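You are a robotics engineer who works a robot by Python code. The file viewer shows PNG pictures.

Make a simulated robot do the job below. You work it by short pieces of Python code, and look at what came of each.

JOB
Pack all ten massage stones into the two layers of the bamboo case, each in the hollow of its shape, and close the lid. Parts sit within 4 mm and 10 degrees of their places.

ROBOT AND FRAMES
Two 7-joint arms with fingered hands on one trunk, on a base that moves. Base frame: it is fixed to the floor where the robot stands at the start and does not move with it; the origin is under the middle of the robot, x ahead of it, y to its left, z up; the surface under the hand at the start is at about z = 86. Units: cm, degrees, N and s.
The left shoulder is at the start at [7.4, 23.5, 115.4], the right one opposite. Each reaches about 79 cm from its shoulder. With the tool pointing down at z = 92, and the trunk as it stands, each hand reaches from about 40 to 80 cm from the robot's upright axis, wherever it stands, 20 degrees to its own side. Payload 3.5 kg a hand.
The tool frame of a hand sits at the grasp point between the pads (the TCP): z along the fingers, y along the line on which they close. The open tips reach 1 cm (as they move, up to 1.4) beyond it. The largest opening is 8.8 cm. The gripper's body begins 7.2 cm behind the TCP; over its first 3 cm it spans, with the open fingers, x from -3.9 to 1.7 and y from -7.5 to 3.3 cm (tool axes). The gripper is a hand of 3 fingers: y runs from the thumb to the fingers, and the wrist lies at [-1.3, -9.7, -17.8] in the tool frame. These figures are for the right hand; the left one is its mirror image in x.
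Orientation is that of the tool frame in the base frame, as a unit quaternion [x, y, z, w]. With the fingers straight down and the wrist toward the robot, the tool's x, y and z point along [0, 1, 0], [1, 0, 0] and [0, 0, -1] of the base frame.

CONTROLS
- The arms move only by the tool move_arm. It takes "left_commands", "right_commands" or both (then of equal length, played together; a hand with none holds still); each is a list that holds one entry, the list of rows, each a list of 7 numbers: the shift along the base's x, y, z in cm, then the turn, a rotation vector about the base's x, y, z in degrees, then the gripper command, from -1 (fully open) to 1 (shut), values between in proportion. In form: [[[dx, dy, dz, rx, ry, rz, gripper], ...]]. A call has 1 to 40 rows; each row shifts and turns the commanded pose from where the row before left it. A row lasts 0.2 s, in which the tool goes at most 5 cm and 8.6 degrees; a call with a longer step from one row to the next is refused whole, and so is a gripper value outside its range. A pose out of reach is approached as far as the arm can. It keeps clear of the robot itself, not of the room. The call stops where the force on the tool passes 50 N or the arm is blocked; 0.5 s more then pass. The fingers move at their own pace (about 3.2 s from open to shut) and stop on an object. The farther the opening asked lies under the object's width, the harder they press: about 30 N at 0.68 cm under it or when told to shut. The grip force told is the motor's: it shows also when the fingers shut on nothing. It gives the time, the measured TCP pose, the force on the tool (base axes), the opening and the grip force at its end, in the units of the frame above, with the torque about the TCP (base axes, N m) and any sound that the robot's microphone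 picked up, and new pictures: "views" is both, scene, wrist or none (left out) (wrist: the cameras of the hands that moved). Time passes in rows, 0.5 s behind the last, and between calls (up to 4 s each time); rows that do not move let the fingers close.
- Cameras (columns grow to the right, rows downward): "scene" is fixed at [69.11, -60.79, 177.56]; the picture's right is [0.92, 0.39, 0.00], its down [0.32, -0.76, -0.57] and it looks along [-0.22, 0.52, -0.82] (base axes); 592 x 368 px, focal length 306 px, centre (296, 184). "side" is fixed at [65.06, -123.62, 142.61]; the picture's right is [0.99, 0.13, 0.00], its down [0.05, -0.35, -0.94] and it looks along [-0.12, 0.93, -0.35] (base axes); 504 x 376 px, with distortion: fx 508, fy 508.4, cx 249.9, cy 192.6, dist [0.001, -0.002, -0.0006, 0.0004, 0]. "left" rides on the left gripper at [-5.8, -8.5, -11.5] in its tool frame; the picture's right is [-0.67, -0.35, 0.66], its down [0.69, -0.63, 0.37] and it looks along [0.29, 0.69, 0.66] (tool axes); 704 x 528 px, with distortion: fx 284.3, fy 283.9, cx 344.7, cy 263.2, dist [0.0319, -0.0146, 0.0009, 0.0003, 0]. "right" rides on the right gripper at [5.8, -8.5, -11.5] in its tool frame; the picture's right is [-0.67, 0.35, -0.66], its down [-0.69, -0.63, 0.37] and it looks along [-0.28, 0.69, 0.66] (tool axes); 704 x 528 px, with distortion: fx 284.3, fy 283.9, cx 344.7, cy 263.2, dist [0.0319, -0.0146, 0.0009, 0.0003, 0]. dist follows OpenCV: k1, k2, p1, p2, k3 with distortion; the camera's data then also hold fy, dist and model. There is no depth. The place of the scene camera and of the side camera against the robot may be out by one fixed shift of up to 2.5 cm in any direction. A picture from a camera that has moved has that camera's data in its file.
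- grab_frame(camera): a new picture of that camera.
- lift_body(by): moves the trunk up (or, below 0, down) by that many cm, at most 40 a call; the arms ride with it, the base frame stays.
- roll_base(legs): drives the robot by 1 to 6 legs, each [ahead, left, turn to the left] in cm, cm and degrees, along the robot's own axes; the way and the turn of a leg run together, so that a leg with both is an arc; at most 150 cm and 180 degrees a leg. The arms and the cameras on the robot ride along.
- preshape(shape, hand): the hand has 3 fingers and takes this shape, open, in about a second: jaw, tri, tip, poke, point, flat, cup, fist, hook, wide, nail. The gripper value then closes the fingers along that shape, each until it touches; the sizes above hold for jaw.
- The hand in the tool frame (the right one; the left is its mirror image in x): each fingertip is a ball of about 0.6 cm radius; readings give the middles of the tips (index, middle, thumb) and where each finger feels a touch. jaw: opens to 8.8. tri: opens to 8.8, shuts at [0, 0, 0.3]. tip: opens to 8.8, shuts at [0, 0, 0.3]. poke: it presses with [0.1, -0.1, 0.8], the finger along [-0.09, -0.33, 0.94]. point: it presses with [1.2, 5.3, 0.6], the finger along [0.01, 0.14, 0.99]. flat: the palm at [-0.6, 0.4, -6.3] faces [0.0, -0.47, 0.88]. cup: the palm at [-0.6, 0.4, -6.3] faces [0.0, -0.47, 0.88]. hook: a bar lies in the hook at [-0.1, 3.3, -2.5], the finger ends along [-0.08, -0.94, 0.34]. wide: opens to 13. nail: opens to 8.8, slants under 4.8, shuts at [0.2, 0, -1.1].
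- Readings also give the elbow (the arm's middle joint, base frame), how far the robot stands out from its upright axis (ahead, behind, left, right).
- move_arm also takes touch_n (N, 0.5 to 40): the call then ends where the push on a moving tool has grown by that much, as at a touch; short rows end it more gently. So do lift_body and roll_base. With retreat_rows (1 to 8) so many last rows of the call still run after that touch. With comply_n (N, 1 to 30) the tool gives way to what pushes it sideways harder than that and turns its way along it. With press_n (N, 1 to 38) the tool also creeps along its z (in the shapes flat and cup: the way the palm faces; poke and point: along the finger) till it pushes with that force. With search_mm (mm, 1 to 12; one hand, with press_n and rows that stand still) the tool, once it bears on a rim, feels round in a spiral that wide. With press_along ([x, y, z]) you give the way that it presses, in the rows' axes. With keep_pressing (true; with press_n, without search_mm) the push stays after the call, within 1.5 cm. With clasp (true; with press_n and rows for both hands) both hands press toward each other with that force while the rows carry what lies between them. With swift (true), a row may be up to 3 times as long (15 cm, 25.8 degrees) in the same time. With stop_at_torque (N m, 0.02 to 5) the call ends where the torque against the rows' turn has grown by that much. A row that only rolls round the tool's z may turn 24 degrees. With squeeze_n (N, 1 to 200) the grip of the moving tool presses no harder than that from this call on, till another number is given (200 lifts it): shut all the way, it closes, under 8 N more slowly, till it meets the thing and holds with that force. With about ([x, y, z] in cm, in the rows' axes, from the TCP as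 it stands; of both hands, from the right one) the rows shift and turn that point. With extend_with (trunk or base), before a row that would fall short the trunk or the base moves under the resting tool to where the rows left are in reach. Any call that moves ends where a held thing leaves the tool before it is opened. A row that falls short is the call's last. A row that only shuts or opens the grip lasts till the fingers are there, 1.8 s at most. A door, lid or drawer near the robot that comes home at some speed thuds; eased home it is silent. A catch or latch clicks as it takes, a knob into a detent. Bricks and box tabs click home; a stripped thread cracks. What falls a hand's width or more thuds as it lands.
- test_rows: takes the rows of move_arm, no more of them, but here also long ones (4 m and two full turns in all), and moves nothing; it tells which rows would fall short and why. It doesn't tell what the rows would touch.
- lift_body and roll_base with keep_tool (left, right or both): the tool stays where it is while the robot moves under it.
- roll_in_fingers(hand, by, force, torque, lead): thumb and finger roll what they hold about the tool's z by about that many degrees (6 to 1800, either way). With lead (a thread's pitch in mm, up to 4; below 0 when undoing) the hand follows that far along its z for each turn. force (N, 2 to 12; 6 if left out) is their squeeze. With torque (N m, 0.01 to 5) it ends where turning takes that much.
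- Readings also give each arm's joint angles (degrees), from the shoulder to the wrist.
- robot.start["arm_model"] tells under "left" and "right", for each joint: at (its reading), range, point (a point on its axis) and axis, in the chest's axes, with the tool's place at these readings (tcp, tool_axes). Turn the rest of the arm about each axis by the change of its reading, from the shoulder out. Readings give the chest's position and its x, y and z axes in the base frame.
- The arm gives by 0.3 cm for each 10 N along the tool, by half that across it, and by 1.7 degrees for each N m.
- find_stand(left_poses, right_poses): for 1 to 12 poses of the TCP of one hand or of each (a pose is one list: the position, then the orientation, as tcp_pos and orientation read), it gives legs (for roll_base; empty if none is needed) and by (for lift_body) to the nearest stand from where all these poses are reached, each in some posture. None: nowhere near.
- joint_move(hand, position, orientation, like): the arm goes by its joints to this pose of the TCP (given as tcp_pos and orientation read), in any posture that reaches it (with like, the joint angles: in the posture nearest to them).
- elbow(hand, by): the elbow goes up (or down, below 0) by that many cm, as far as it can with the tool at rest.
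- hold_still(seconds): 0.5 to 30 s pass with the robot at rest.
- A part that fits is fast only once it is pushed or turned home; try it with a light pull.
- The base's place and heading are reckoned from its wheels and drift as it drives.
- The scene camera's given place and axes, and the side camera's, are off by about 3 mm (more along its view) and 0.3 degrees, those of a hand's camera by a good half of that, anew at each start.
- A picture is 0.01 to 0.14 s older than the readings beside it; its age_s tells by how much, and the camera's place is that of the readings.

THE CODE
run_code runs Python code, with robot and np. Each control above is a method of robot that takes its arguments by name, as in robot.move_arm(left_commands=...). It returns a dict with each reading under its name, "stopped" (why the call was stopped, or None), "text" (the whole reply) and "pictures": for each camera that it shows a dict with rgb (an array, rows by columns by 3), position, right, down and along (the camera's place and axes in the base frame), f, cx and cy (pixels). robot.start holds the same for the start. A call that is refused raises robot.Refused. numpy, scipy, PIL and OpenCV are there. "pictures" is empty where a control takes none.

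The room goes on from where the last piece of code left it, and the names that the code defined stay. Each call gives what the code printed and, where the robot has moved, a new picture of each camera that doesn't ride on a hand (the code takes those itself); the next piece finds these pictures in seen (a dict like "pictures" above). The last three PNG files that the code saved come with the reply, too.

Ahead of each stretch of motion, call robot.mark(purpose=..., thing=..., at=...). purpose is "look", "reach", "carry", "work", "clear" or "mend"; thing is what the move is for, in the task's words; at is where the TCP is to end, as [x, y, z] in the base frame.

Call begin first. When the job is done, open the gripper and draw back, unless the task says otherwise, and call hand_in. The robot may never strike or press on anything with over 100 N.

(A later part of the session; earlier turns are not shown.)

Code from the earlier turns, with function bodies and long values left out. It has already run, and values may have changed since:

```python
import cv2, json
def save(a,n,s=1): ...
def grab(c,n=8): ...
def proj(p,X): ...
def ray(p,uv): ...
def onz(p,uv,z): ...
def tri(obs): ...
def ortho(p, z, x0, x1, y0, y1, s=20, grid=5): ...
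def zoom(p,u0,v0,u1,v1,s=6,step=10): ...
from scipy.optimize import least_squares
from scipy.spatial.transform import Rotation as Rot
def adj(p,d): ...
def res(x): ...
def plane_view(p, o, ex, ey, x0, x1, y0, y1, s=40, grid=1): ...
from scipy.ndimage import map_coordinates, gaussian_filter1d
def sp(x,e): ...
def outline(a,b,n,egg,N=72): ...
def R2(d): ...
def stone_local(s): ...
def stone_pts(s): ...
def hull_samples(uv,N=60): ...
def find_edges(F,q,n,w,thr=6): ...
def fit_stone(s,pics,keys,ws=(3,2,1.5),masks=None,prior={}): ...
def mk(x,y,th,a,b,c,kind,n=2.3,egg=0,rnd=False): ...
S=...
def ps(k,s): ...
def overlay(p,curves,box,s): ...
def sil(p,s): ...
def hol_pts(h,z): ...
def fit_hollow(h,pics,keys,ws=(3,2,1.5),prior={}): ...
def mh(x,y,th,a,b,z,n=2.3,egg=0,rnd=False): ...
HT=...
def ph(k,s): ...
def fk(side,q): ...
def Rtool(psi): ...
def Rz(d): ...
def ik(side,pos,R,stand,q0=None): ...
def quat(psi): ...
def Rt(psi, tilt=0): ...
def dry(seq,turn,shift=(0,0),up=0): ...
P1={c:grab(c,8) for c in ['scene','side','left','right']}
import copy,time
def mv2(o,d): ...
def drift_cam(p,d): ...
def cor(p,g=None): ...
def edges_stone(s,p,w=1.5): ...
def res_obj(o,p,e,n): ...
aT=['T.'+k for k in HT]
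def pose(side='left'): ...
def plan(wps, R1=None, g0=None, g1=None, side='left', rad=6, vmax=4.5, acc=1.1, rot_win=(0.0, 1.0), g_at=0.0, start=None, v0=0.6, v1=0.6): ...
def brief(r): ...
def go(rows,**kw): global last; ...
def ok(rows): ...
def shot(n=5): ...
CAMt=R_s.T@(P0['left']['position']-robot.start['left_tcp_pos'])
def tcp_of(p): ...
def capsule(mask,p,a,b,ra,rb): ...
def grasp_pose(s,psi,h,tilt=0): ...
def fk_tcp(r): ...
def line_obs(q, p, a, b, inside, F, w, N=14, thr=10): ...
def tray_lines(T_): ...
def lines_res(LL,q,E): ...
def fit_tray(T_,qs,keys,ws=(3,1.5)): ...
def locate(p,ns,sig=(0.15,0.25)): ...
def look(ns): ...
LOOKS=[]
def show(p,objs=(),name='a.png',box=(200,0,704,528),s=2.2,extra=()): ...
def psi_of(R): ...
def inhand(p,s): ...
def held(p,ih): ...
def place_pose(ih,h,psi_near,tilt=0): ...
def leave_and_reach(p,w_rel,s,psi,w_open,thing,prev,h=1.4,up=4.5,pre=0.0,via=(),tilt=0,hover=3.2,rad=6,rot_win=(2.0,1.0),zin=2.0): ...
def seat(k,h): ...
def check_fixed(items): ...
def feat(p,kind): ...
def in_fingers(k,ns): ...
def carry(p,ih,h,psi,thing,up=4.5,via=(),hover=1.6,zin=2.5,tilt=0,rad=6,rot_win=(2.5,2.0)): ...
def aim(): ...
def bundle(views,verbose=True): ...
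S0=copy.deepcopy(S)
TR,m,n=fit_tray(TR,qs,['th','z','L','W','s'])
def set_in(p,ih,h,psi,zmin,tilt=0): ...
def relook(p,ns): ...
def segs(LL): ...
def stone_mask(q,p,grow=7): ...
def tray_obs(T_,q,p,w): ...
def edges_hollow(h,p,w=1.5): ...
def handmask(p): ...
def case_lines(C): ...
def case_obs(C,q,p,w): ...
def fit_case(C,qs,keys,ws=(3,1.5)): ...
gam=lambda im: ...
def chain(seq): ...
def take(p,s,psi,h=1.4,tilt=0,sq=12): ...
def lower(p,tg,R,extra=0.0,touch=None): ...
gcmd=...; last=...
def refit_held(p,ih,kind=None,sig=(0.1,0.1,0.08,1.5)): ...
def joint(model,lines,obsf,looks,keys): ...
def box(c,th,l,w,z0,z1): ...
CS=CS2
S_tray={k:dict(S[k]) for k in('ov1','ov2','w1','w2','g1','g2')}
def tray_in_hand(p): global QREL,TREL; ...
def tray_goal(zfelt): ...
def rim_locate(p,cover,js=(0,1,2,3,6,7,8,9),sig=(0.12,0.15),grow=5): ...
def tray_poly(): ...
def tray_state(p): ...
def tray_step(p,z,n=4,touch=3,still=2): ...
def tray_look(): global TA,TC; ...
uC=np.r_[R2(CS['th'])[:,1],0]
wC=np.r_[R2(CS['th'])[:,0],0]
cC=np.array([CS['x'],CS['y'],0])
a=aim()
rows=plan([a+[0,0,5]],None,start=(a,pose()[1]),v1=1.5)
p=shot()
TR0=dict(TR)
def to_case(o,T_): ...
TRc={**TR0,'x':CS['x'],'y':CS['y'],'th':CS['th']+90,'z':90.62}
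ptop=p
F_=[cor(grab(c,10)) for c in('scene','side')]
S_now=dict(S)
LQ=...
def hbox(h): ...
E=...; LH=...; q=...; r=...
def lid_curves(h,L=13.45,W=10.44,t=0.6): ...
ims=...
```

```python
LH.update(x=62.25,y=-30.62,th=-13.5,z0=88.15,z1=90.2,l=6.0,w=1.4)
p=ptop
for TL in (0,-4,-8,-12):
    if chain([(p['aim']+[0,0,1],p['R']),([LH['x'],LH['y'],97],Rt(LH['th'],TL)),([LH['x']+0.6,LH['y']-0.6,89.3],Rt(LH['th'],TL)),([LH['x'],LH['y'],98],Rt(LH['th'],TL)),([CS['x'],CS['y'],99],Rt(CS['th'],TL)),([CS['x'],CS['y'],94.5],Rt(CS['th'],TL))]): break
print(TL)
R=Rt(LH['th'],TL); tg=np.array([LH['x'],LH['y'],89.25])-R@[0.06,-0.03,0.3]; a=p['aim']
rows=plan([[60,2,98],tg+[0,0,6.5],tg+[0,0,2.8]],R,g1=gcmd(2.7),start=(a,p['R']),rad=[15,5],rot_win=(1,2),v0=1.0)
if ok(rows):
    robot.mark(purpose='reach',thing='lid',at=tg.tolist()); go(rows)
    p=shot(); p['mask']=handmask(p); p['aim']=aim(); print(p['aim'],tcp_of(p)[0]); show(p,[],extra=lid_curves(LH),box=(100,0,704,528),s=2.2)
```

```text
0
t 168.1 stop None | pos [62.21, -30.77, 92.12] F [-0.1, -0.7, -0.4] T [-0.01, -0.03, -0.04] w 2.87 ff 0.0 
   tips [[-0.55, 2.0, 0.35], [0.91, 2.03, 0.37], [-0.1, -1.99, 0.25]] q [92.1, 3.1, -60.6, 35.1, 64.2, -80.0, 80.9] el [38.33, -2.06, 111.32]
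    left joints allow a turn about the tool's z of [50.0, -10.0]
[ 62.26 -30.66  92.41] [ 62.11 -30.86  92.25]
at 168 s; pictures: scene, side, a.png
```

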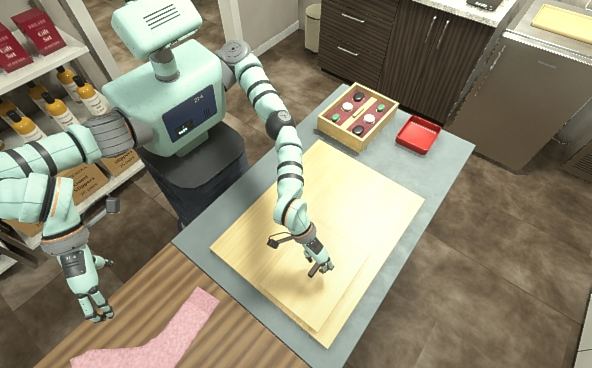

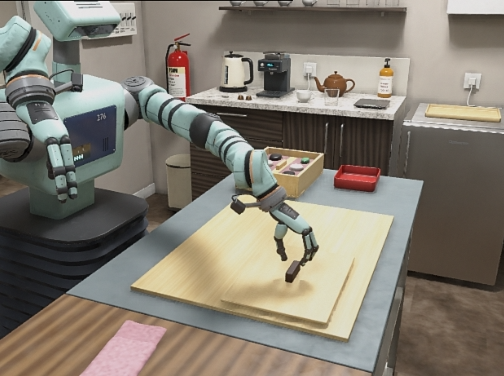

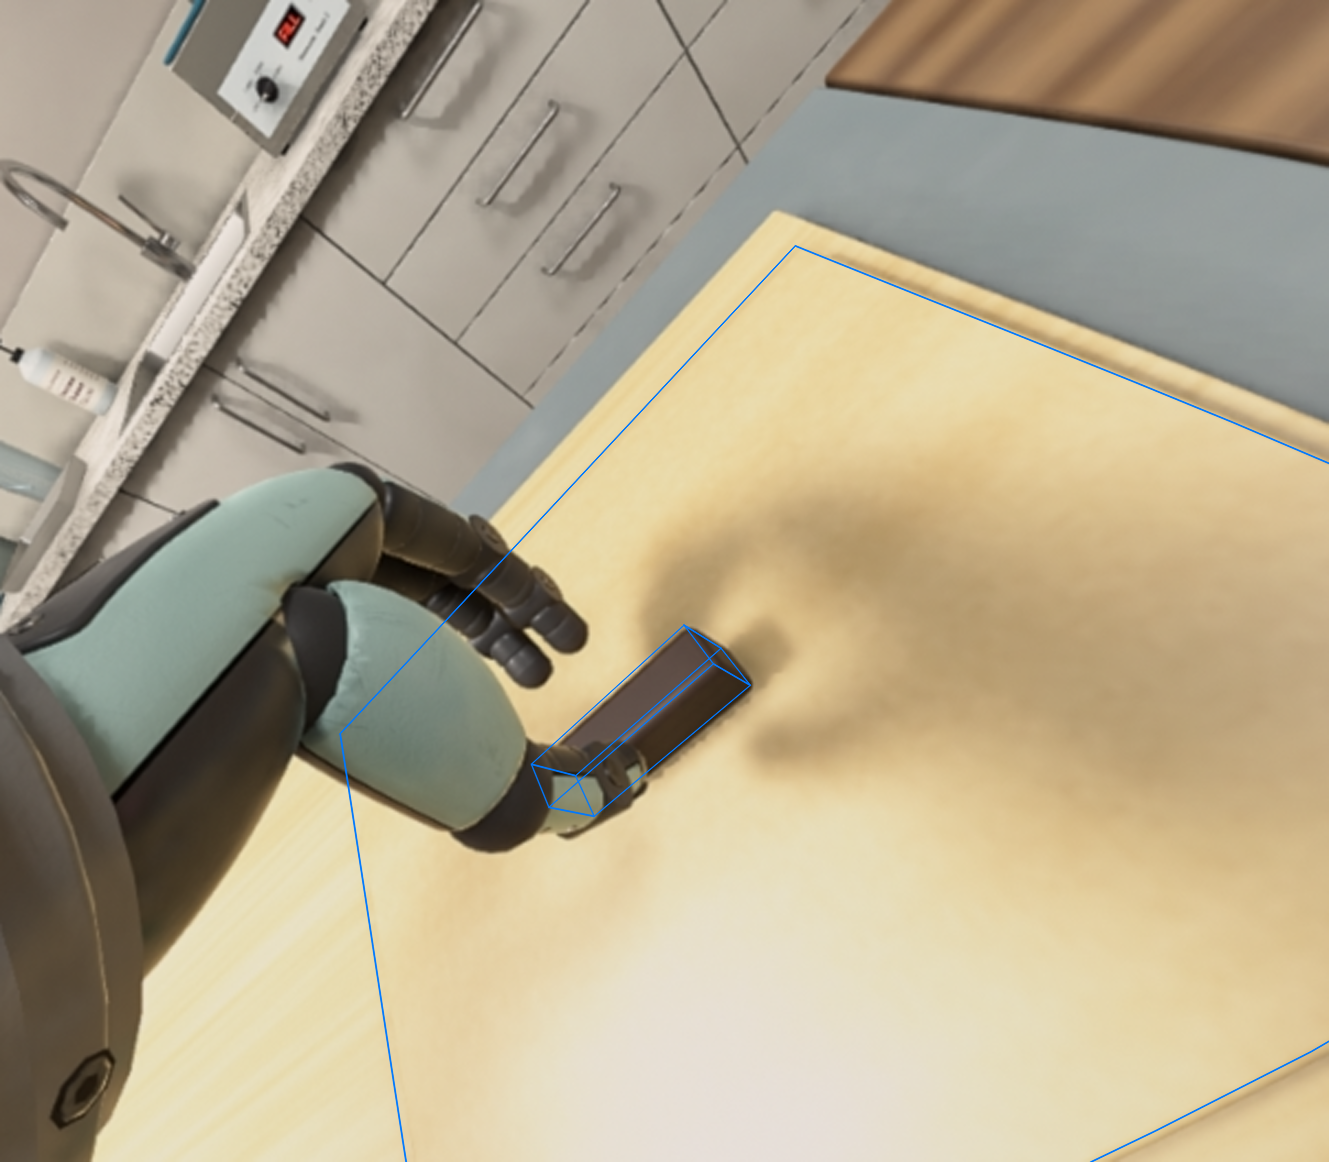

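```python
Fpre=[cor(grab(c,12)) for c in('scene','side')]
a=(p['aim']+tcp_of(p)[0])/2; d=tg-a
rows=plan([a+[d[0],d[1],d[2]*0.4],tg],R,start=(a,p['R']),vmax=1.2,acc=0.45,v1=0.15,rad=0.5,rot_win=(0,1.2))
assert ok(rows)
go(rows+[[0]*6+[1.0]],squeeze_n=28)
p=shot(); p['mask']=handmask(p); p['aim']=aim(); t=(p['aim']+tcp_of(p)[0])/2
LC=p['R'].T@(np.array([LH['x'],LH['y'],LH['z0']])-t); LA=p['R'].T@Rz(LH['th']); print(LC)
show(p,[],'b.png',extra=lid_curves(LH),box=(100,0,704,528),s=1.6)
def lid_goal(z):
    R=Rz(CS['th'])@LA.T; return np.array([CS['x'],CS['y'],z])-R@LC,R
if None not in last.get('left_touch',[None]) and 0.5<last['left_gripper_width']<1.6:
    tg,R=lid_goal(95.7); a=p['aim']
    rows=plan([[a[0],a[1],97],[60.5,-3,99.3],[tg[0],tg[1],99.5],tg],R,start=(a,p['R']),rad=[4,12,3],rot_win=(3,3),vmax=3.2,acc=0.5,v0=0.2,v1=0.25); print(len(rows))
    if ok(rows):
        robot.mark(purpose='carry',thing='lid',at=lid_goal(93.6)[0].tolist()); go(rows)
        p=shot(); p['mask']=handmask(p); p['aim']=aim(); t,Rr=tcp_of(p); c=t+Rr@LC; print(p['aim'],t)
        show(p,[],extra=lid_curves({**LH,'x':c[0],'y':c[1],'z0':c[2],'z1':c[2]+2.05,'th':CS['th']}),box=(100,0,704,528),s=2.2)
```

```text
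t 170.9 stop None | pos [62.33, -30.69, 89.43] F [-0.9, -0.5, 0.1] T [0.0, -0.04, 0.04] w 1.06 ff 27.9 
   tips [[-0.52, 0.99, 0.22], [0.87, 0.98, 0.28], [-0.01, -1.2, 0.17]] q [90.4, 1.2, -61.3, 31.3, 62.3, -75.6, 79.0] el [37.69, -2.81, 110.14]
    left_touch [[-0.43, 0.65, 0.33], [0.91, 0.7, 0.29], [0.02, -0.96, 0.19]]
    left joints allow a turn about the tool's z of [50.0, 0.0]
[-0.05 -0.08  1.39]
30
t 178.0 stop None | pos [54.84, 34.25, 97.04] F [-0.8, -0.1, -3.8] T [0.04, -0.01, 0.03] w 1.0 ff 27.9 
   tips [[-0.52, 0.99, 0.22], [0.82, 0.96, 0.27], [-0.21, -1.19, 0.19]] q [36.9, 124.4, -58.7, 109.3, 125.3, -24.2, 2.1] el [20.8, 41.84, 129.01]
    left_touch [[-0.5, 0.64, 0.27], [0.78, 0.74, 0.28], [-0.08, -0.91, 0.18]]
    left joints allow a turn about the tool's z of [40.0, 0.0]
[54.78 34.56 97.1 ] [54.61 34.4  97.07]
at 178 s; pictures: scene, side, b.png, a.png
```

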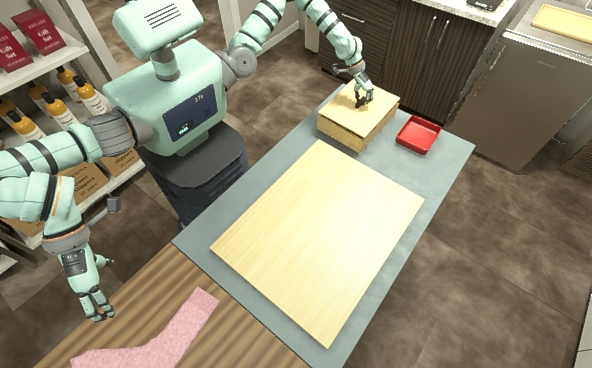

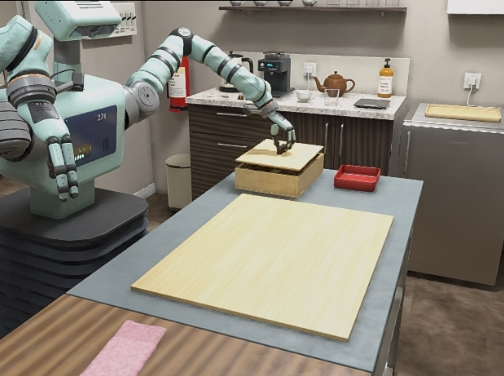

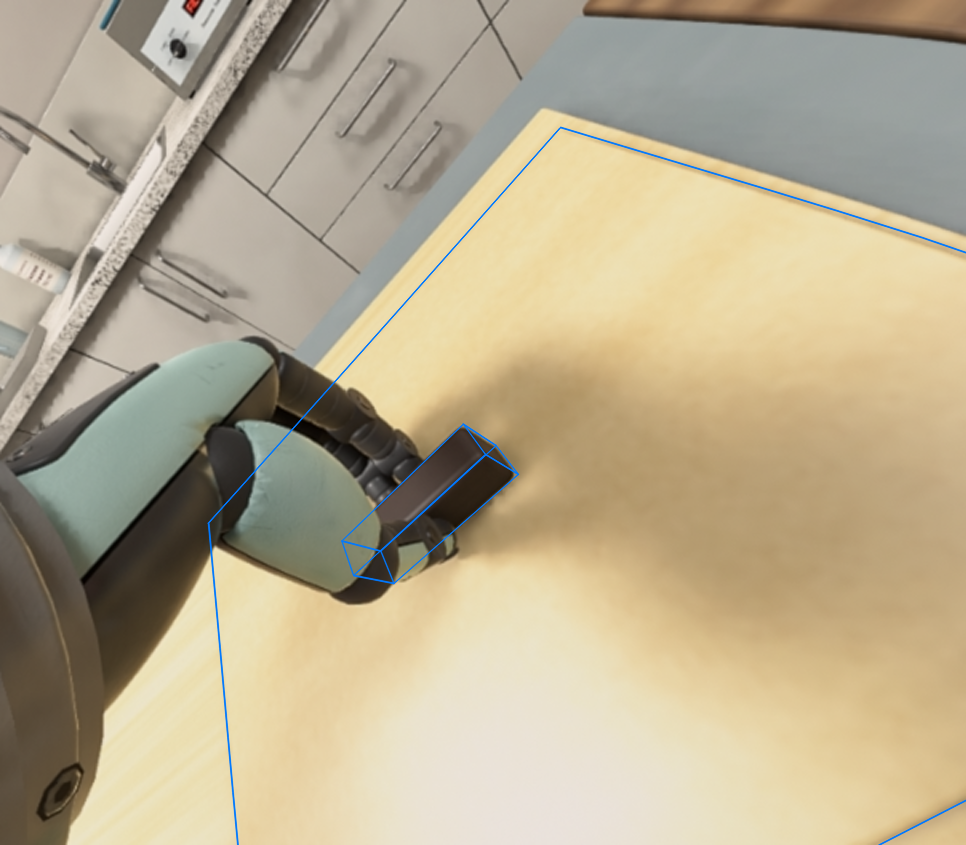

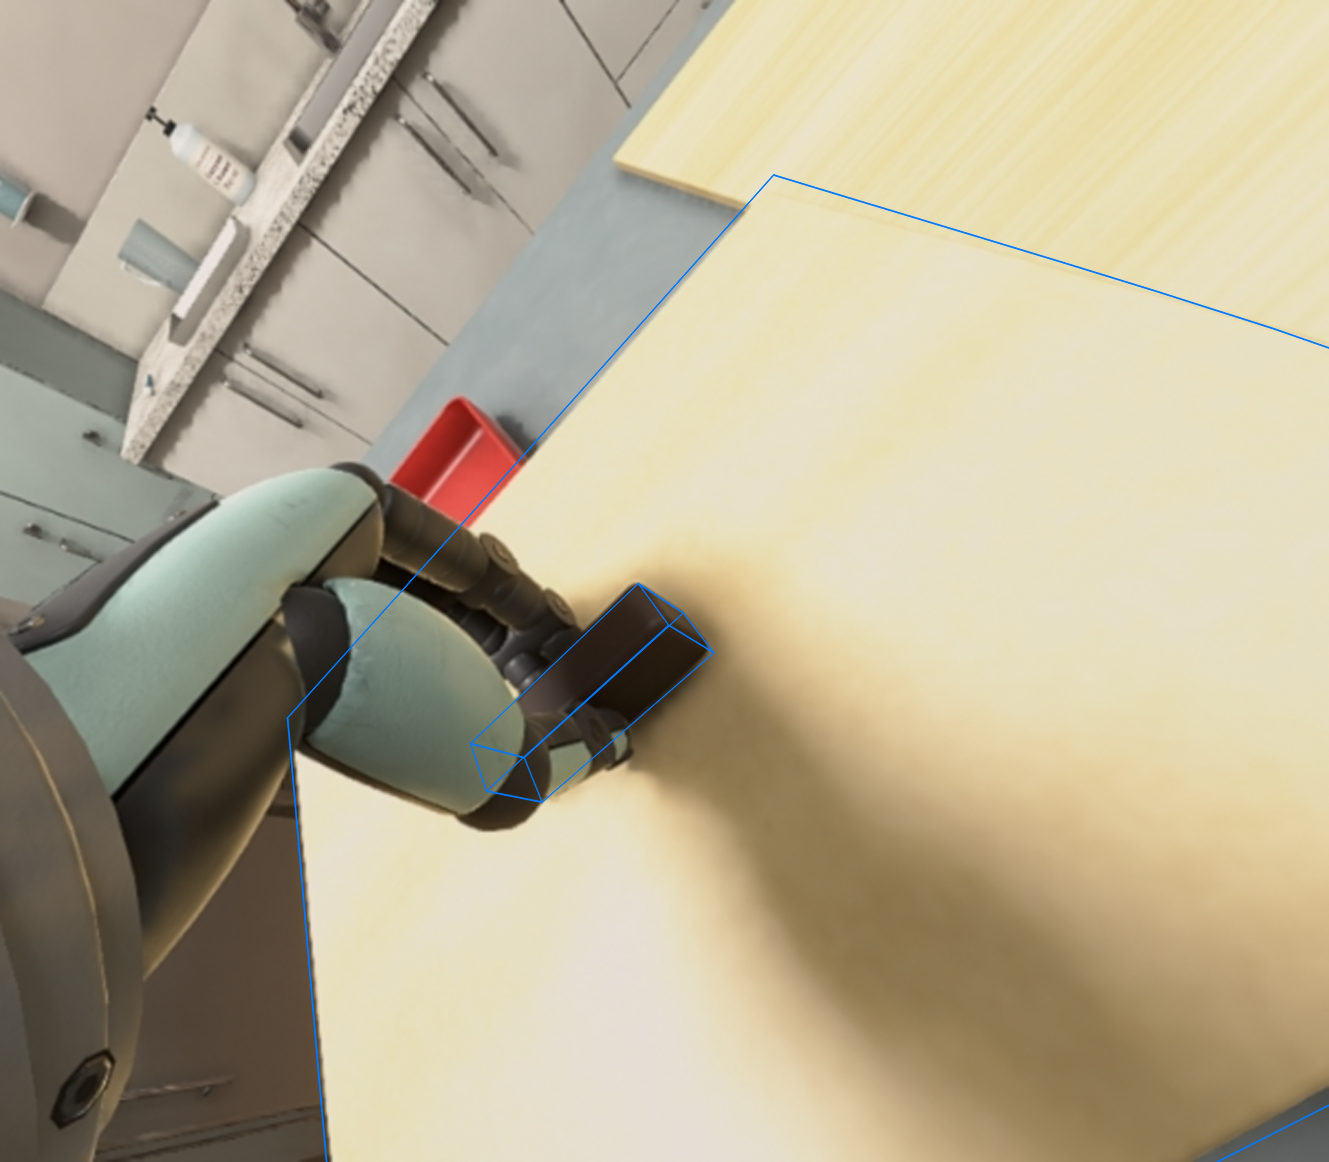

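```python
def bg_locate(p,ref):
    qr=ref['q']; q0=cor(p); g0=cv2.cvtColor(ref['rgb'],cv2.COLOR_RGB2GRAY); g1=cv2.cvtColor(p['rgb'],cv2.COLOR_RGB2GRAY)
    m=np.zeros_like(g0); cv2.fillPoly(m,[np.array([(20,15),(395,15),(255,190),(20,205)])],255)
    far=cv2.goodFeaturesToTrack(g0,40,0.05,14,mask=m).reshape(-1,2); v=ray(qr,far)
    X=list(qr['position']+v*np.minimum(190,np.where(v[:,2]<-0.05,qr['position'][2]/-v[:,2],999))[:,None]); wt=[0.35]*len(X); uvs=list(far)
    for uv,z in (((379.3,79.5),86.9),((311,185),89.6),((316,207),86.6)):
        X.append(onz(qr,[uv],z)[0]); wt.append(1.5); uvs.append(np.array(uv))
    obs=[]
    for k,(x,w) in enumerate(zip(X,wt)):
        c=proj(q0,x); gx,gy=np.meshgrid(np.arange(-9,10),np.arange(-9,10)); pts=np.c_[gx.ravel(),gy.ravel()]+c
        W_=onz(q0,pts,x[2]) if w>1 else q0['position']+ray(q0,pts)*np.linalg.norm(x-q0['position'])
        u=proj(qr,W_).reshape(19,19,2).astype(np.float32); T_=cv2.resize(cv2.remap(ref['rgb'],u[...,0],u[...,1],cv2.INTER_CUBIC),None,fx=6,fy=6,interpolation=cv2.INTER_CUBIC)
        I=cv2.resize(cv2.getRectSubPix(p['rgb'],(29,29),(float(c[0]),float(c[1]))),None,fx=6,fy=6,interpolation=cv2.INTER_CUBIC)
        _,mx,_,loc=cv2.minMaxLoc(cv2.matchTemplate(I,T_,cv2.TM_CCOEFF_NORMED))
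        if mx>0.9: obs.append((x,c+np.array(loc)/6-5,w))
    r=least_squares(lambda d:np.r_[np.concatenate([(proj(adj(q0,d),x)-u)*w for x,u,w in obs]),d[:3]/0.12*0.35,d[3:]/0.15*0.35],np.zeros(6),loss='soft_l1',f_scale=0.4); d=r.x
    t,R=tcp_of(p); p['q']=adj(q0,d); p['Rl']=Rot.from_rotvec(d[3:],degrees=True).as_matrix()@R; p['tl']=p['position']+d[:3]-p['Rl']@CAMt
    print('bg',len(obs),sum(o[2]>1 for o in obs),'d',d,np.median(np.abs(r.fun)).round(2),'located',p['tl'],'aim',p['aim'])
def lid_lines(c,A,ins):
    L,W=13.45-ins,10.44-ins; w,u=A[:,0],A[:,1]
    return [(c+w*W-u*L,c+w*W+u*L,-w),(c+u*L-w*W,c+u*L+w*W,-u),(c-w*W-u*L,c-w*W+u*L,w),(c-u*L-w*W,c-u*L+w*W,u)]
def lid_fit(p,x0=None):
    q=p['q']; rgb=p['rgb'].astype(np.float32); F=-(rgb[...,0]*0.5+rgb[...,1]-rgb[...,2]*0.7)
    c0=p['tl']+p['Rl']@LC; A0=p['Rl']@LA; x=np.zeros(7); x[6]=0.1
    def mk_(x): return c0+x[:3],Rot.from_rotvec(x[3:6],degrees=True).as_matrix()@A0,x[6]
    for w in (12,5,2.5):
        LL=lid_lines(*mk_(x)); E=[]
        for j in range(3):
            o=line_obs(q,p,*LL[j],F,w,N=70,thr=8)
            if o: E.append((j,)+o)
        if RIGHT is not None: E.append(RIGHT(LL,q))
        r=least_squares(lambda x:np.concatenate(lines_res(lid_lines(*mk_(x)),q,E)+[x[:3]/0.08,x[3:6]/3,[(x[6]-0.1)/0.15]]),x,loss='soft_l1',f_scale=0.5); x=r.x
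    c,A,ins=mk_(x); e=Rot.from_matrix(Rz(-CS['th'])@A).as_euler('ZYX',degrees=True)
    print([(e_[0],len(e_[1])) for e_ in E],'x',x,np.median(np.abs(r.fun)).round(2),'\nlid vs case w,u',R2(-CS['th'])@(c[:2]-[CS['x'],CS['y']]),'z',c[2].round(2),'ypr',e); return c,A,ins
RIGHT=None
p.update(rgb=grab('left',16)['rgb'])
bg_locate(p,ptop); c,A,ins=lid_fit(p)
im=p['rgb'][60:190,420:704].astype(np.float32); im=np.clip((im-cv2.GaussianBlur(im,(0,0),12))*10+128,0,255).astype(np.uint8)
pp={**p['q'],'rgb':p['rgb'].copy()}; pp['rgb'][60:190,420:704]=im
save(np.vstack([overlay(pp,[proj(pp,s) for s in segs(lid_lines(c,A,ins))],(420,60,704,190),4.5),overlay(pp,[],(420,60,704,190),4.5)]),'a.png')
F_=[cor(grab(c_,12)) for c_ in('scene','side')]
cur=segs(lid_lines(c,A,ins))+segs([case_lines(CS)[j] for j in(0,7)])
save(np.vstack([overlay(F_[0],[proj(F_[0],s) for s in cur],(300,70,410,160),8),overlay(F_[1],[proj(F_[1],s) for s in cur],(225,125,335,205),8)]),'b.png')
```

```text
bg 40 3 d [ 0.18 -0.01  0.02  0.01 -0.06 -0.09] 0.06 located [54.8  34.37 97.1 ] aim [54.78 34.56 97.1 ]
[(0, 37), (1, 39), (2, 3)] x [-0.06  0.   -0.04  0.31  0.88  0.96  0.12] 0.1 
lid vs case w,u [ 0.02 -0.2 ] z 95.67 ypr [ 1.03  0.93 -0.03]
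at 178 s; pictures: a.png, b.png
```

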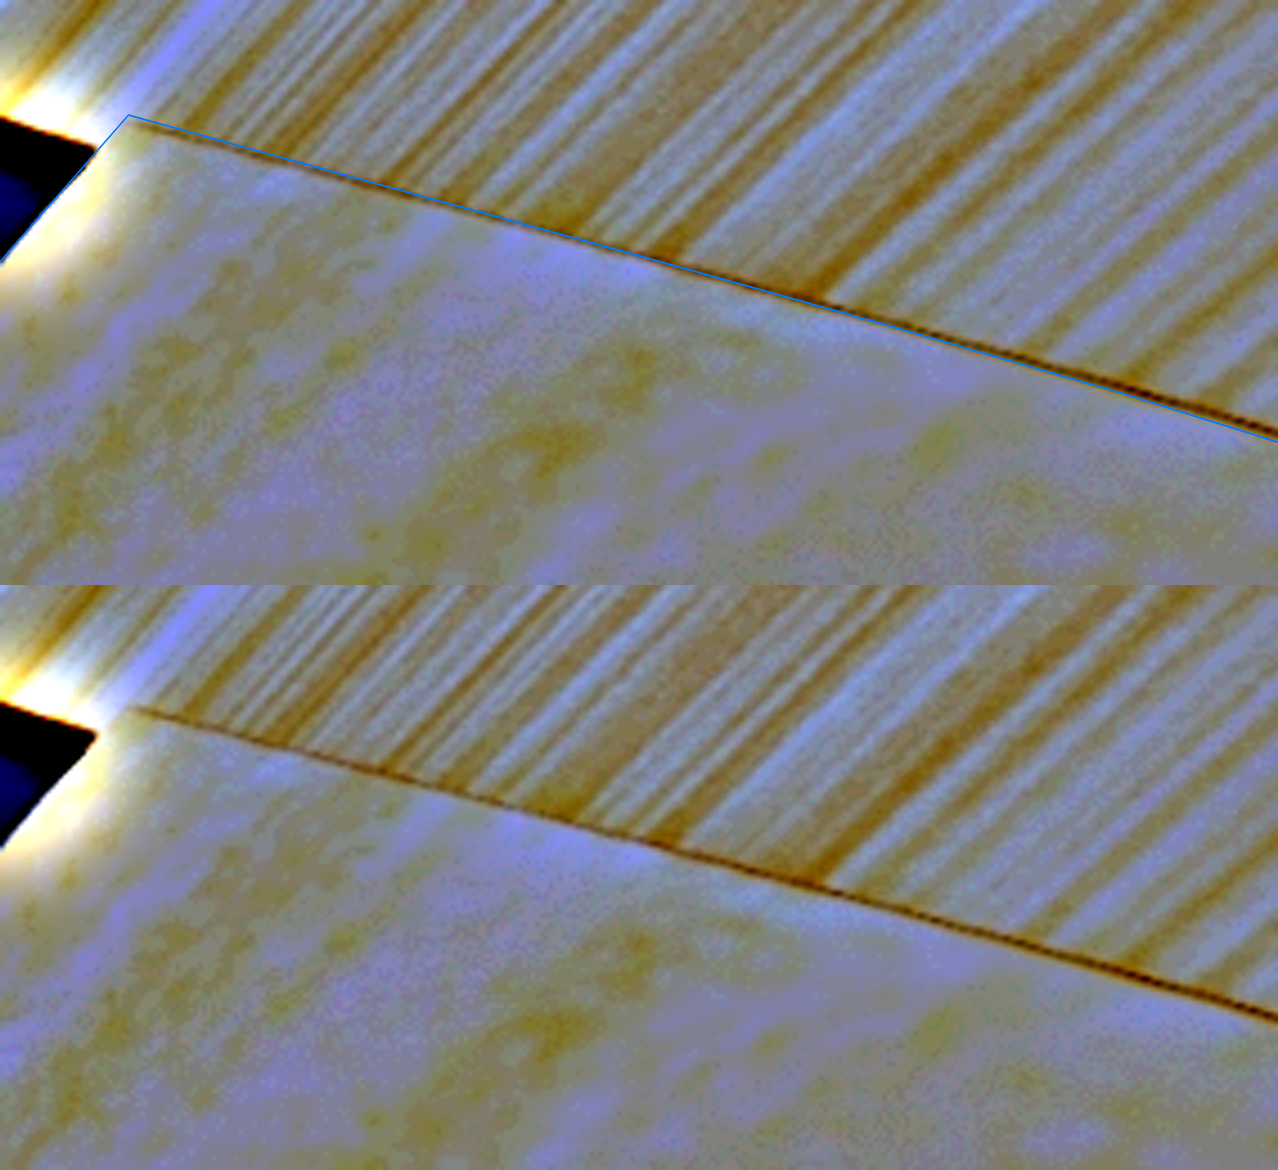

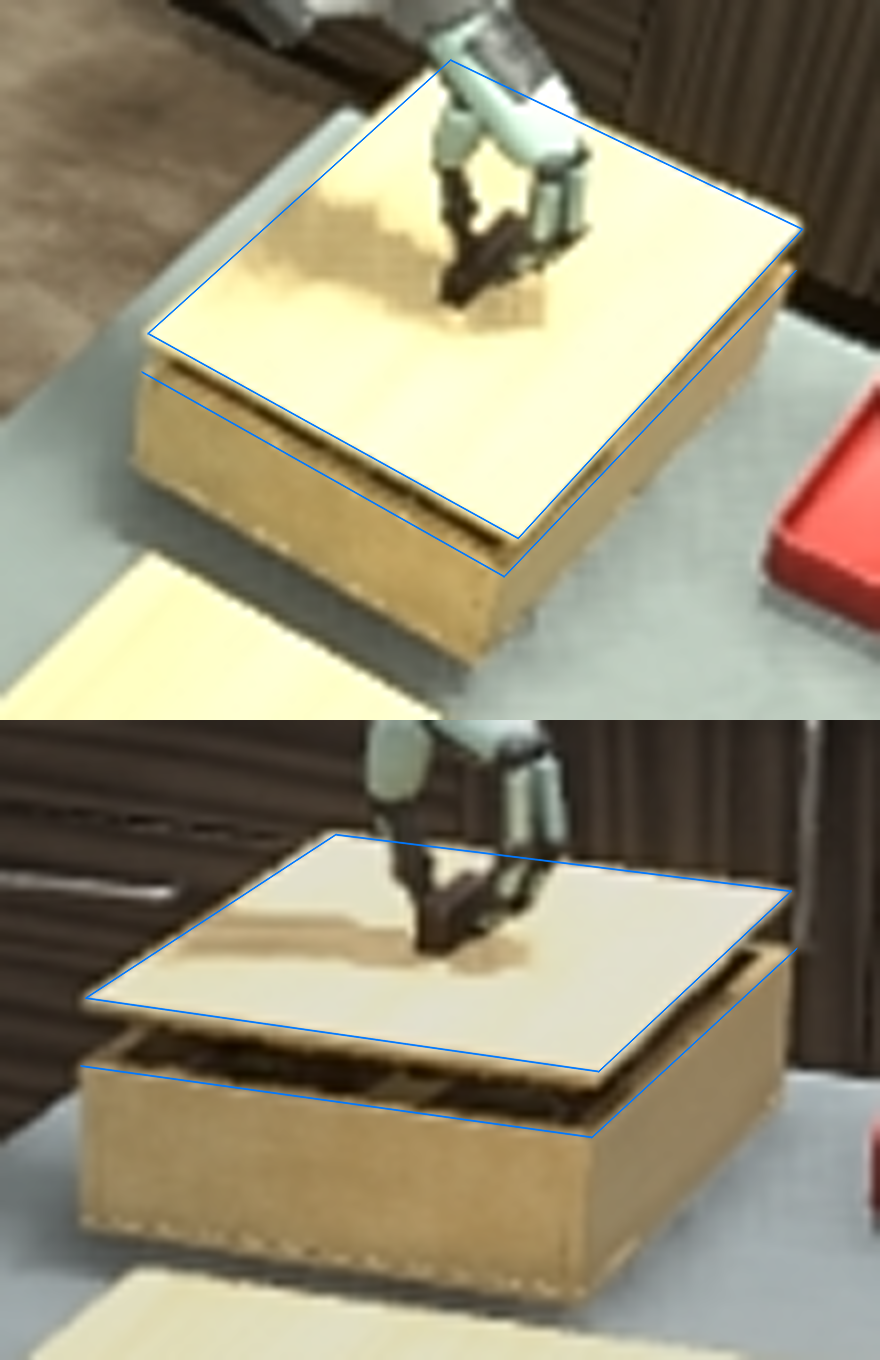

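```python
def RIGHT(LL,q):
    a,b,_=LL[3]; t=np.linspace(0.05,0.95,80); uv=proj(q,a+t[:,None]*(b-a)); k=(uv[:,0]<696)&(uv[:,0]>5)&(uv[:,1]>8); t,uv=t[k],uv[k]
    tg=uv[-1]-uv[0]; tg/=np.linalg.norm(tg); n=np.array([tg[1],-tg[0]]); n*=-np.sign(n[1])
    B=cv2.GaussianBlur(q['rgb'].astype(np.float32).sum(2),(0,0),0.6); s=np.arange(-7,7,0.1); e=[]
    for c in uv:
        v=np.mean([map_coordinates(B,(c+j*tg+s[:,None]*n).T[::-1],order=1) for j in range(-5,6)],0); e.append(c+n*(s[10+np.argmax(gaussian_filter1d(v,8,order=2,mode='nearest')[10:-10])]+0.4))
    return (3,t,np.array(e),np.tile(n,(len(t),1)))
def lid_update(p):
    global LC,LA
    c,A,ins=lid_fit(p); LC=p['Rl'].T@(c-p['tl']); LA=p['Rl'].T@A; return c,A,ins
def lid_look():
    p=shot(12); p['mask']=handmask(p); p['aim']=aim(); bg_locate(p,ptop); return (p,)+lid_update(p)
def lid_step(p,z,f,touch=4,still=0):
    tg,R=lid_goal(z); d=tg-p['tl']; rv=Rot.from_matrix(R@p['Rl'].T).as_rotvec(degrees=True); f=np.array(f)/np.sum(f); g=np.zeros(len(f)); g[:2]=0.5
    rows=[[float(x) for x in np.r_[d[:2]*k2,d[2]*k,rv*k2,1]] for k,k2 in zip(f,g)]+[[0]*6+[1]]*still; print('step',d,rv)
    assert ok(rows); return go(rows,touch_n=touch)
c,A,ins=lid_update(p)
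lid_step(p,94.5,[1,1,1,0.6])
p,c,A,ins=lid_look()
F_=[cor(grab(c_,12)) for c_ in('scene','side')]
save(np.vstack([overlay(F_[0],[],(300,70,410,160),8),overlay(F_[1],[],(225,125,335,205),8)]),'b.png')
```

```text
[(0, 37), (1, 40), (2, 3), (3, 56)] x [-0.04 -0.01 -0.07  0.39  1.08  1.29  0.07] 0.1 
lid vs case w,u [ 0.03 -0.22] z 95.64 ypr [1.35 1.14 0.  ]
step [-0.    0.22 -1.14] [-0.3  -1.1  -1.35]
t 179.1 stop None | pos [54.67, 34.63, 96.0] F [-0.2, -0.1, -4.0] T [0.0, -0.03, 0.0] w 1.0 ff 28.2 
   tips [[-0.52, 0.99, 0.22], [0.82, 0.96, 0.27], [-0.21, -1.19, 0.19]] q [38.6, 123.3, -62.2, 109.0, 126.9, -21.2, -3.7] el [20.67, 42.29, 128.56]
    left_touch [[-0.55, 0.58, 0.27], [0.87, 0.66, 0.3], [-0.08, -0.9, 0.19]]
    left joints allow a turn about the tool's z of [0.0, 0.0]
bg 43 3 d [-0.02 -0.11  0.04  0.01  0.14  0.05] 0.05 located [54.78 34.57 96.05] aim [54.78 34.78 95.96]
[(0, 37), (1, 39), (2, 3), (3, 55)] x [-0.   -0.01 -0.01 -0.26 -0.02 -0.17  0.06] 0.1 
lid vs case w,u [-0.02 -0.03] z 94.58 ypr [-0.21 -0.02 -0.18]
at 179 s; pictures: scene, side, b.png
```

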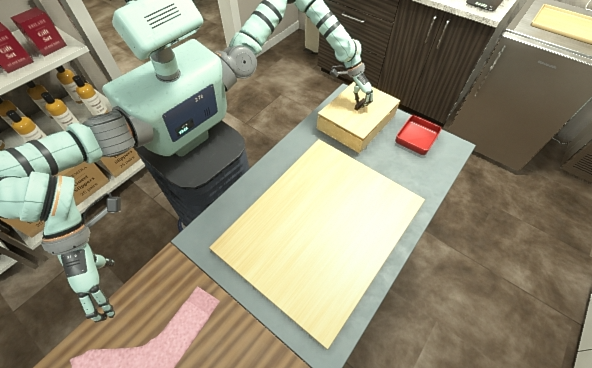

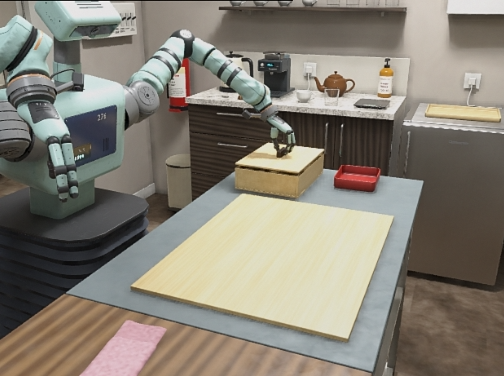

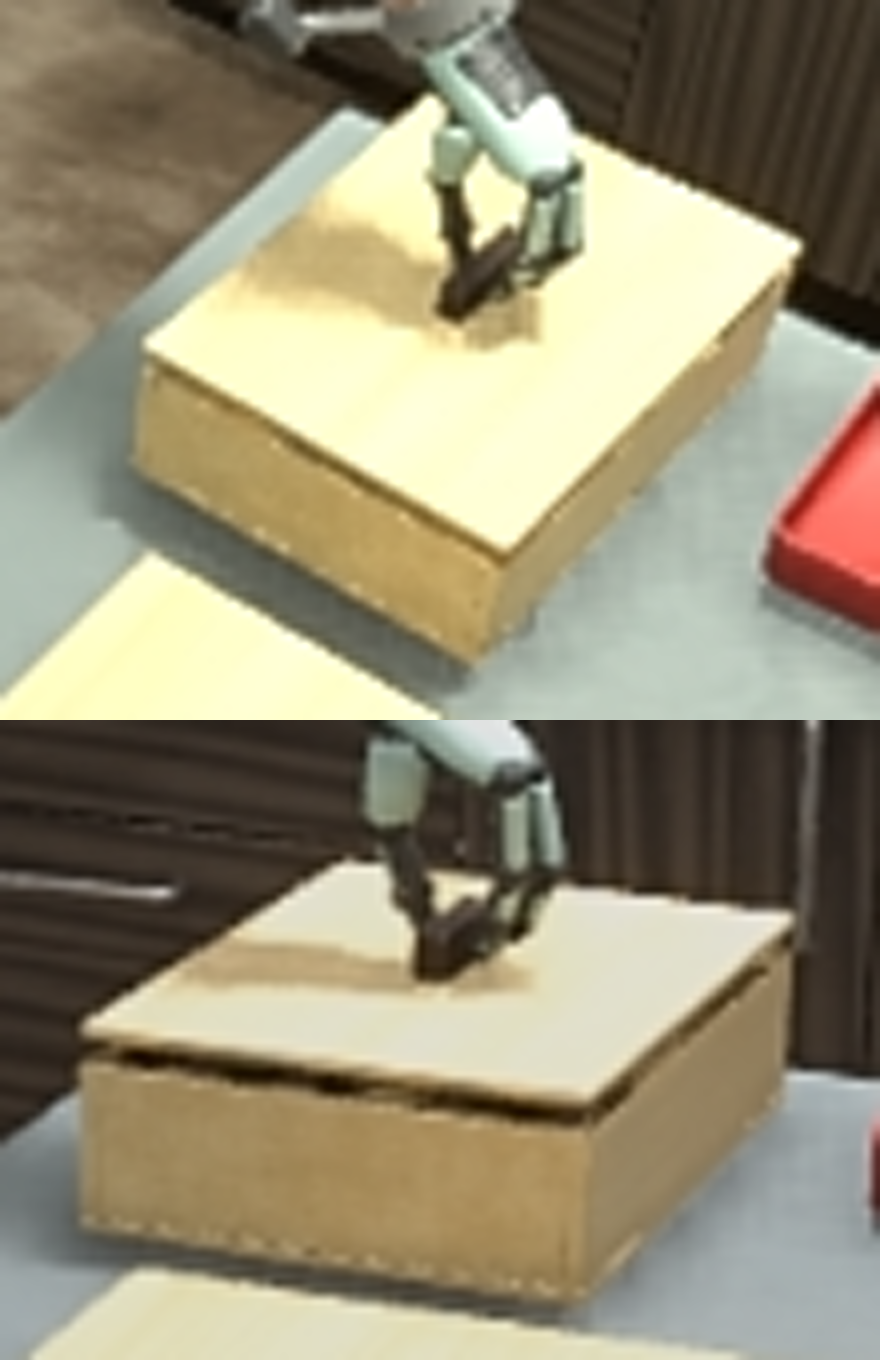

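```python
lid_step(p,93.3,[0.25,0.25,0.2,0.15,0.12,0.1,0.08,0.07,0.06],touch=12,still=2)
p,c,A,ins=lid_look()
F_=[cor(grab(c_,12)) for c_ in('scene','side')]
save(np.vstack([overlay(F_[0],[],(300,70,410,160),8),overlay(F_[1],[],(225,125,335,205),8)]),'b.png')
```

```text
step [ 0.02  0.02 -1.28] [ 0.17 -0.03  0.21]
t 181.4 stop None | pos [54.64, 34.67, 94.93] F [0.4, -0.3, 3.3] T [-0.02, 0.01, -0.03] w 1.02 ff 28.4 
   tips [[-0.52, 0.99, 0.22], [0.82, 0.96, 0.27], [-0.21, -1.19, 0.19]] q [37.5, 122.1, -62.4, 108.7, 125.2, -19.6, -3.4] el [21.3, 42.35, 127.94]
    left_mean force [0.62, 0.95, 3.06]
    left_touch [[-0.53, 0.79, 0.27], [0.91, 0.67, 0.28], [-0.07, -0.9, 0.23]]
    right_mean force [0.23, -0.08, -0.17]
    left joints allow a turn about the tool's z of [0.0, 0.0]
bg 43 3 d [-0.   -0.15  0.07  0.13  0.05 -0.03] 0.13 located [54.78 34.57 95.06] aim [54.8  34.8  94.68]
[(0, 37), (1, 40), (2, 3), (3, 55)] x [ 0.02 -0.03  0.01  0.24  0.17  0.25  0.  ] 0.11 
lid vs case w,u [ 0.02 -0.06] z 93.6 ypr [0.08 0.18 0.09]
at 181 s; pictures: scene, side, b.png
```

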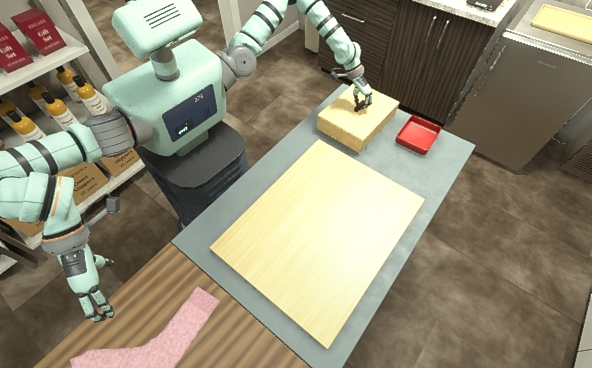

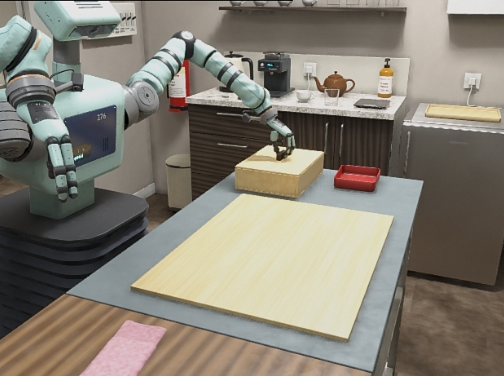

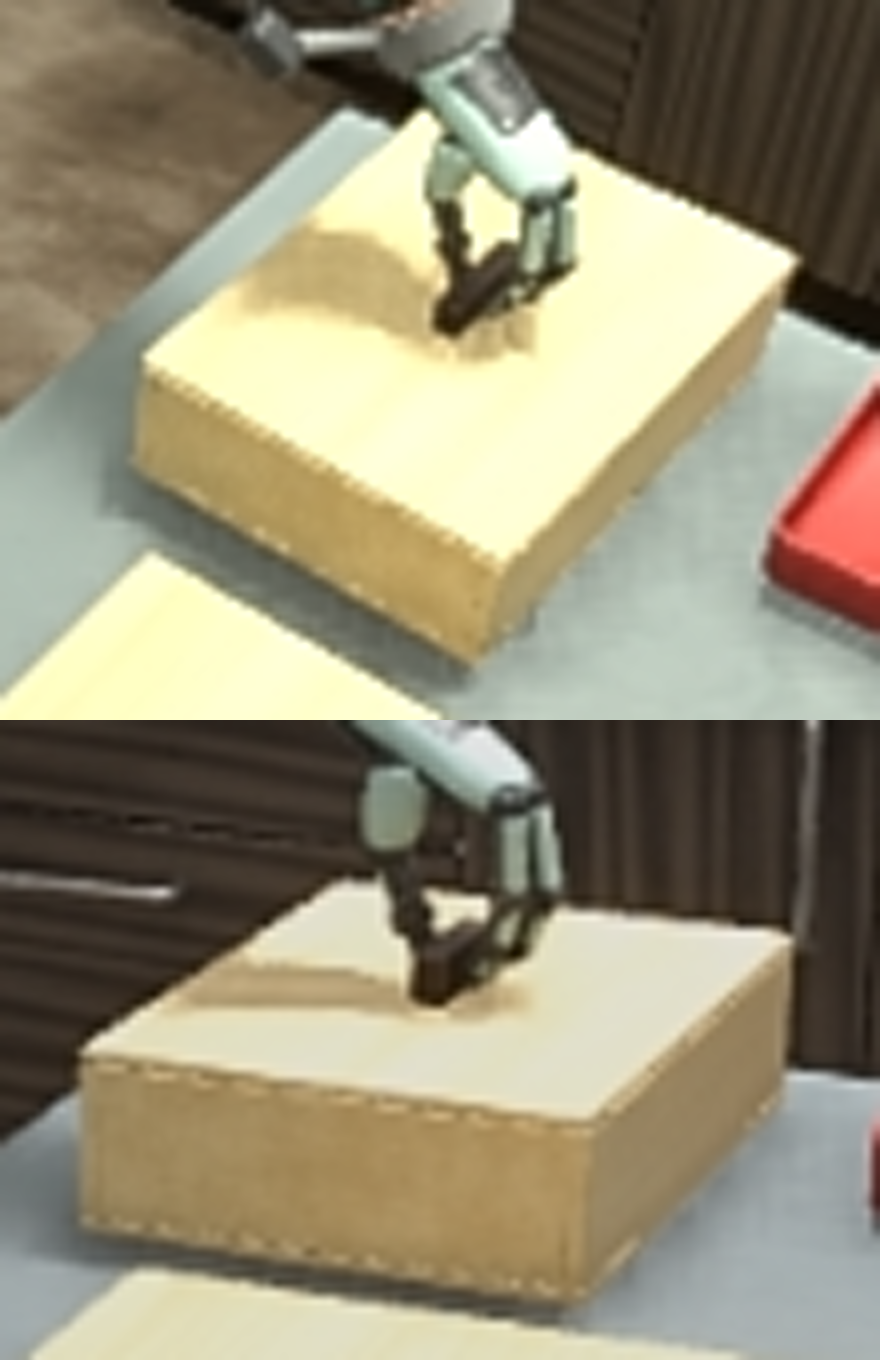

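```python
robot.mark(purpose='work',thing='lid',at=p['tl'].tolist())
r=go([[0,0,-0.15,0,0,0,1]]*3+[[0]*6+[1]]*2)
p,c,A,ins=lid_look()
```

```text
t 182.5 stop None | pos [54.78, 34.66, 94.92] F [-0.3, 1.9, 11.5] T [-0.04, 0.01, 0.03] w 1.03 ff 28.1 
   tips [[-0.52, 0.99, 0.22], [0.82, 0.96, 0.27], [-0.21, -1.19, 0.19]] q [37.2, 121.8, -62.2, 108.6, 124.5, -19.3, -3.0] el [21.32, 42.24, 128.08]
    left_mean force [0.19, 2.12, 11.71]
    left_touch [[-0.5, 0.65, 0.31], [0.87, 0.68, 0.24], [0.05, -0.91, 0.27]]
    right_mean force [0.0, 0.02, 0.14]
    left joints allow a turn about the tool's z of [0.0, 0.0]
bg 43 3 d [ 0.08 -0.03  0.11  0.11  0.11 -0.03] 0.13 located [54.67 34.57 95.06] aim [54.8  34.8  94.22]
[(0, 37), (1, 39), (2, 3), (3, 55)] x [ 0.03  0.01  0.02  0.01  0.13 -0.03 -0.04] 0.11 
lid vs case w,u [-0.06 -0.07] z 93.62 ypr [0.11 0.19 0.23]
at 183 s; pictures: scene, side
```

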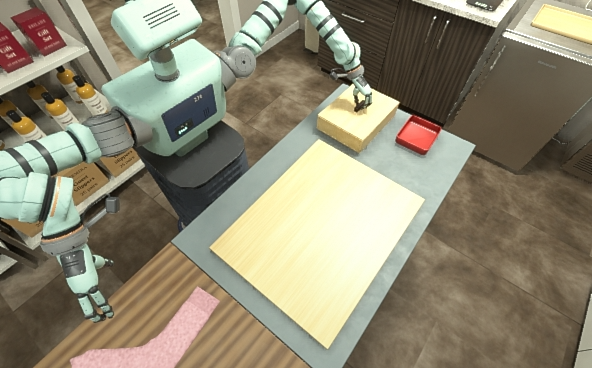

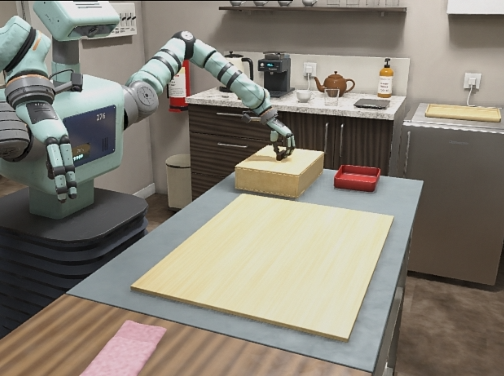

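```python
end=np.array([52,22,112.])
robot.mark(purpose='clear',thing='lid',at=end.tolist())
go([[0,-0.06,0.36,0,0,0,1],[0,-0.06,0.36,0,0,0,1],[0]*6+[1],[0]*6+[gcmd(3.2)]])
a=aim(); rows=plan([a+[0,0,9],end],Rt(-17),g1=gcmd(8.8),start=(a,pose()[1]),rad=5,rot_win=(4,0),g_at=0.5)
if last['left_gripper_width']>2.4 and ok(rows): go(rows)
F_=[cor(grab(c_,12)) for c_ in('scene','side')]
save(np.vstack([overlay(F_[0],[],(300,70,410,160),8),overlay(F_[1],[],(225,125,335,205),8)]),'b.png')
p=shot(); show(p,[],extra=lid_curves({**LH,'x':CS['x'],'y':CS['y'],'z0':93.6,'z1':95.65,'th':CS['th']}),box=(200,100,704,528),s=2.4);
```

```text
t 185.1 stop None | pos [54.74, 34.56, 94.99] F [0.1, -0.3, -0.1] T [0.0, 0.0, -0.04] w 3.39 ff 0.0 
   tips [[-0.52, 2.24, 0.26], [0.91, 2.12, 0.28], [0.0, -2.35, 0.12]] q [36.3, 122.4, -61.3, 109.3, 123.1, -19.2, -0.9] el [21.04, 42.33, 128.39]
    left_mean force [-0.04, 0.34, -0.04]
    right_mean force [0.17, 0.06, 0.19]
    left joints allow a turn about the tool's z of [0.0, 0.0]
t 187.2 stop None | pos [51.94, 21.86, 112.03] F [-0.4, 0.1, 0.0] T [0.0, -0.02, -0.03] w 8.72 ff 0.0 
   tips [[-0.51, 4.64, 0.32], [0.95, 4.96, 0.33], [0.0, -5.06, 0.05]] q [38.3, 133.2, -27.4, 119.7, 128.4, -51.3, 35.8] el [17.89, 39.28, 133.7]
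    left joints allow a turn about the tool's z of [60.0, -100.0]
at 187 s; pictures: scene, side, b.png, a.png
```

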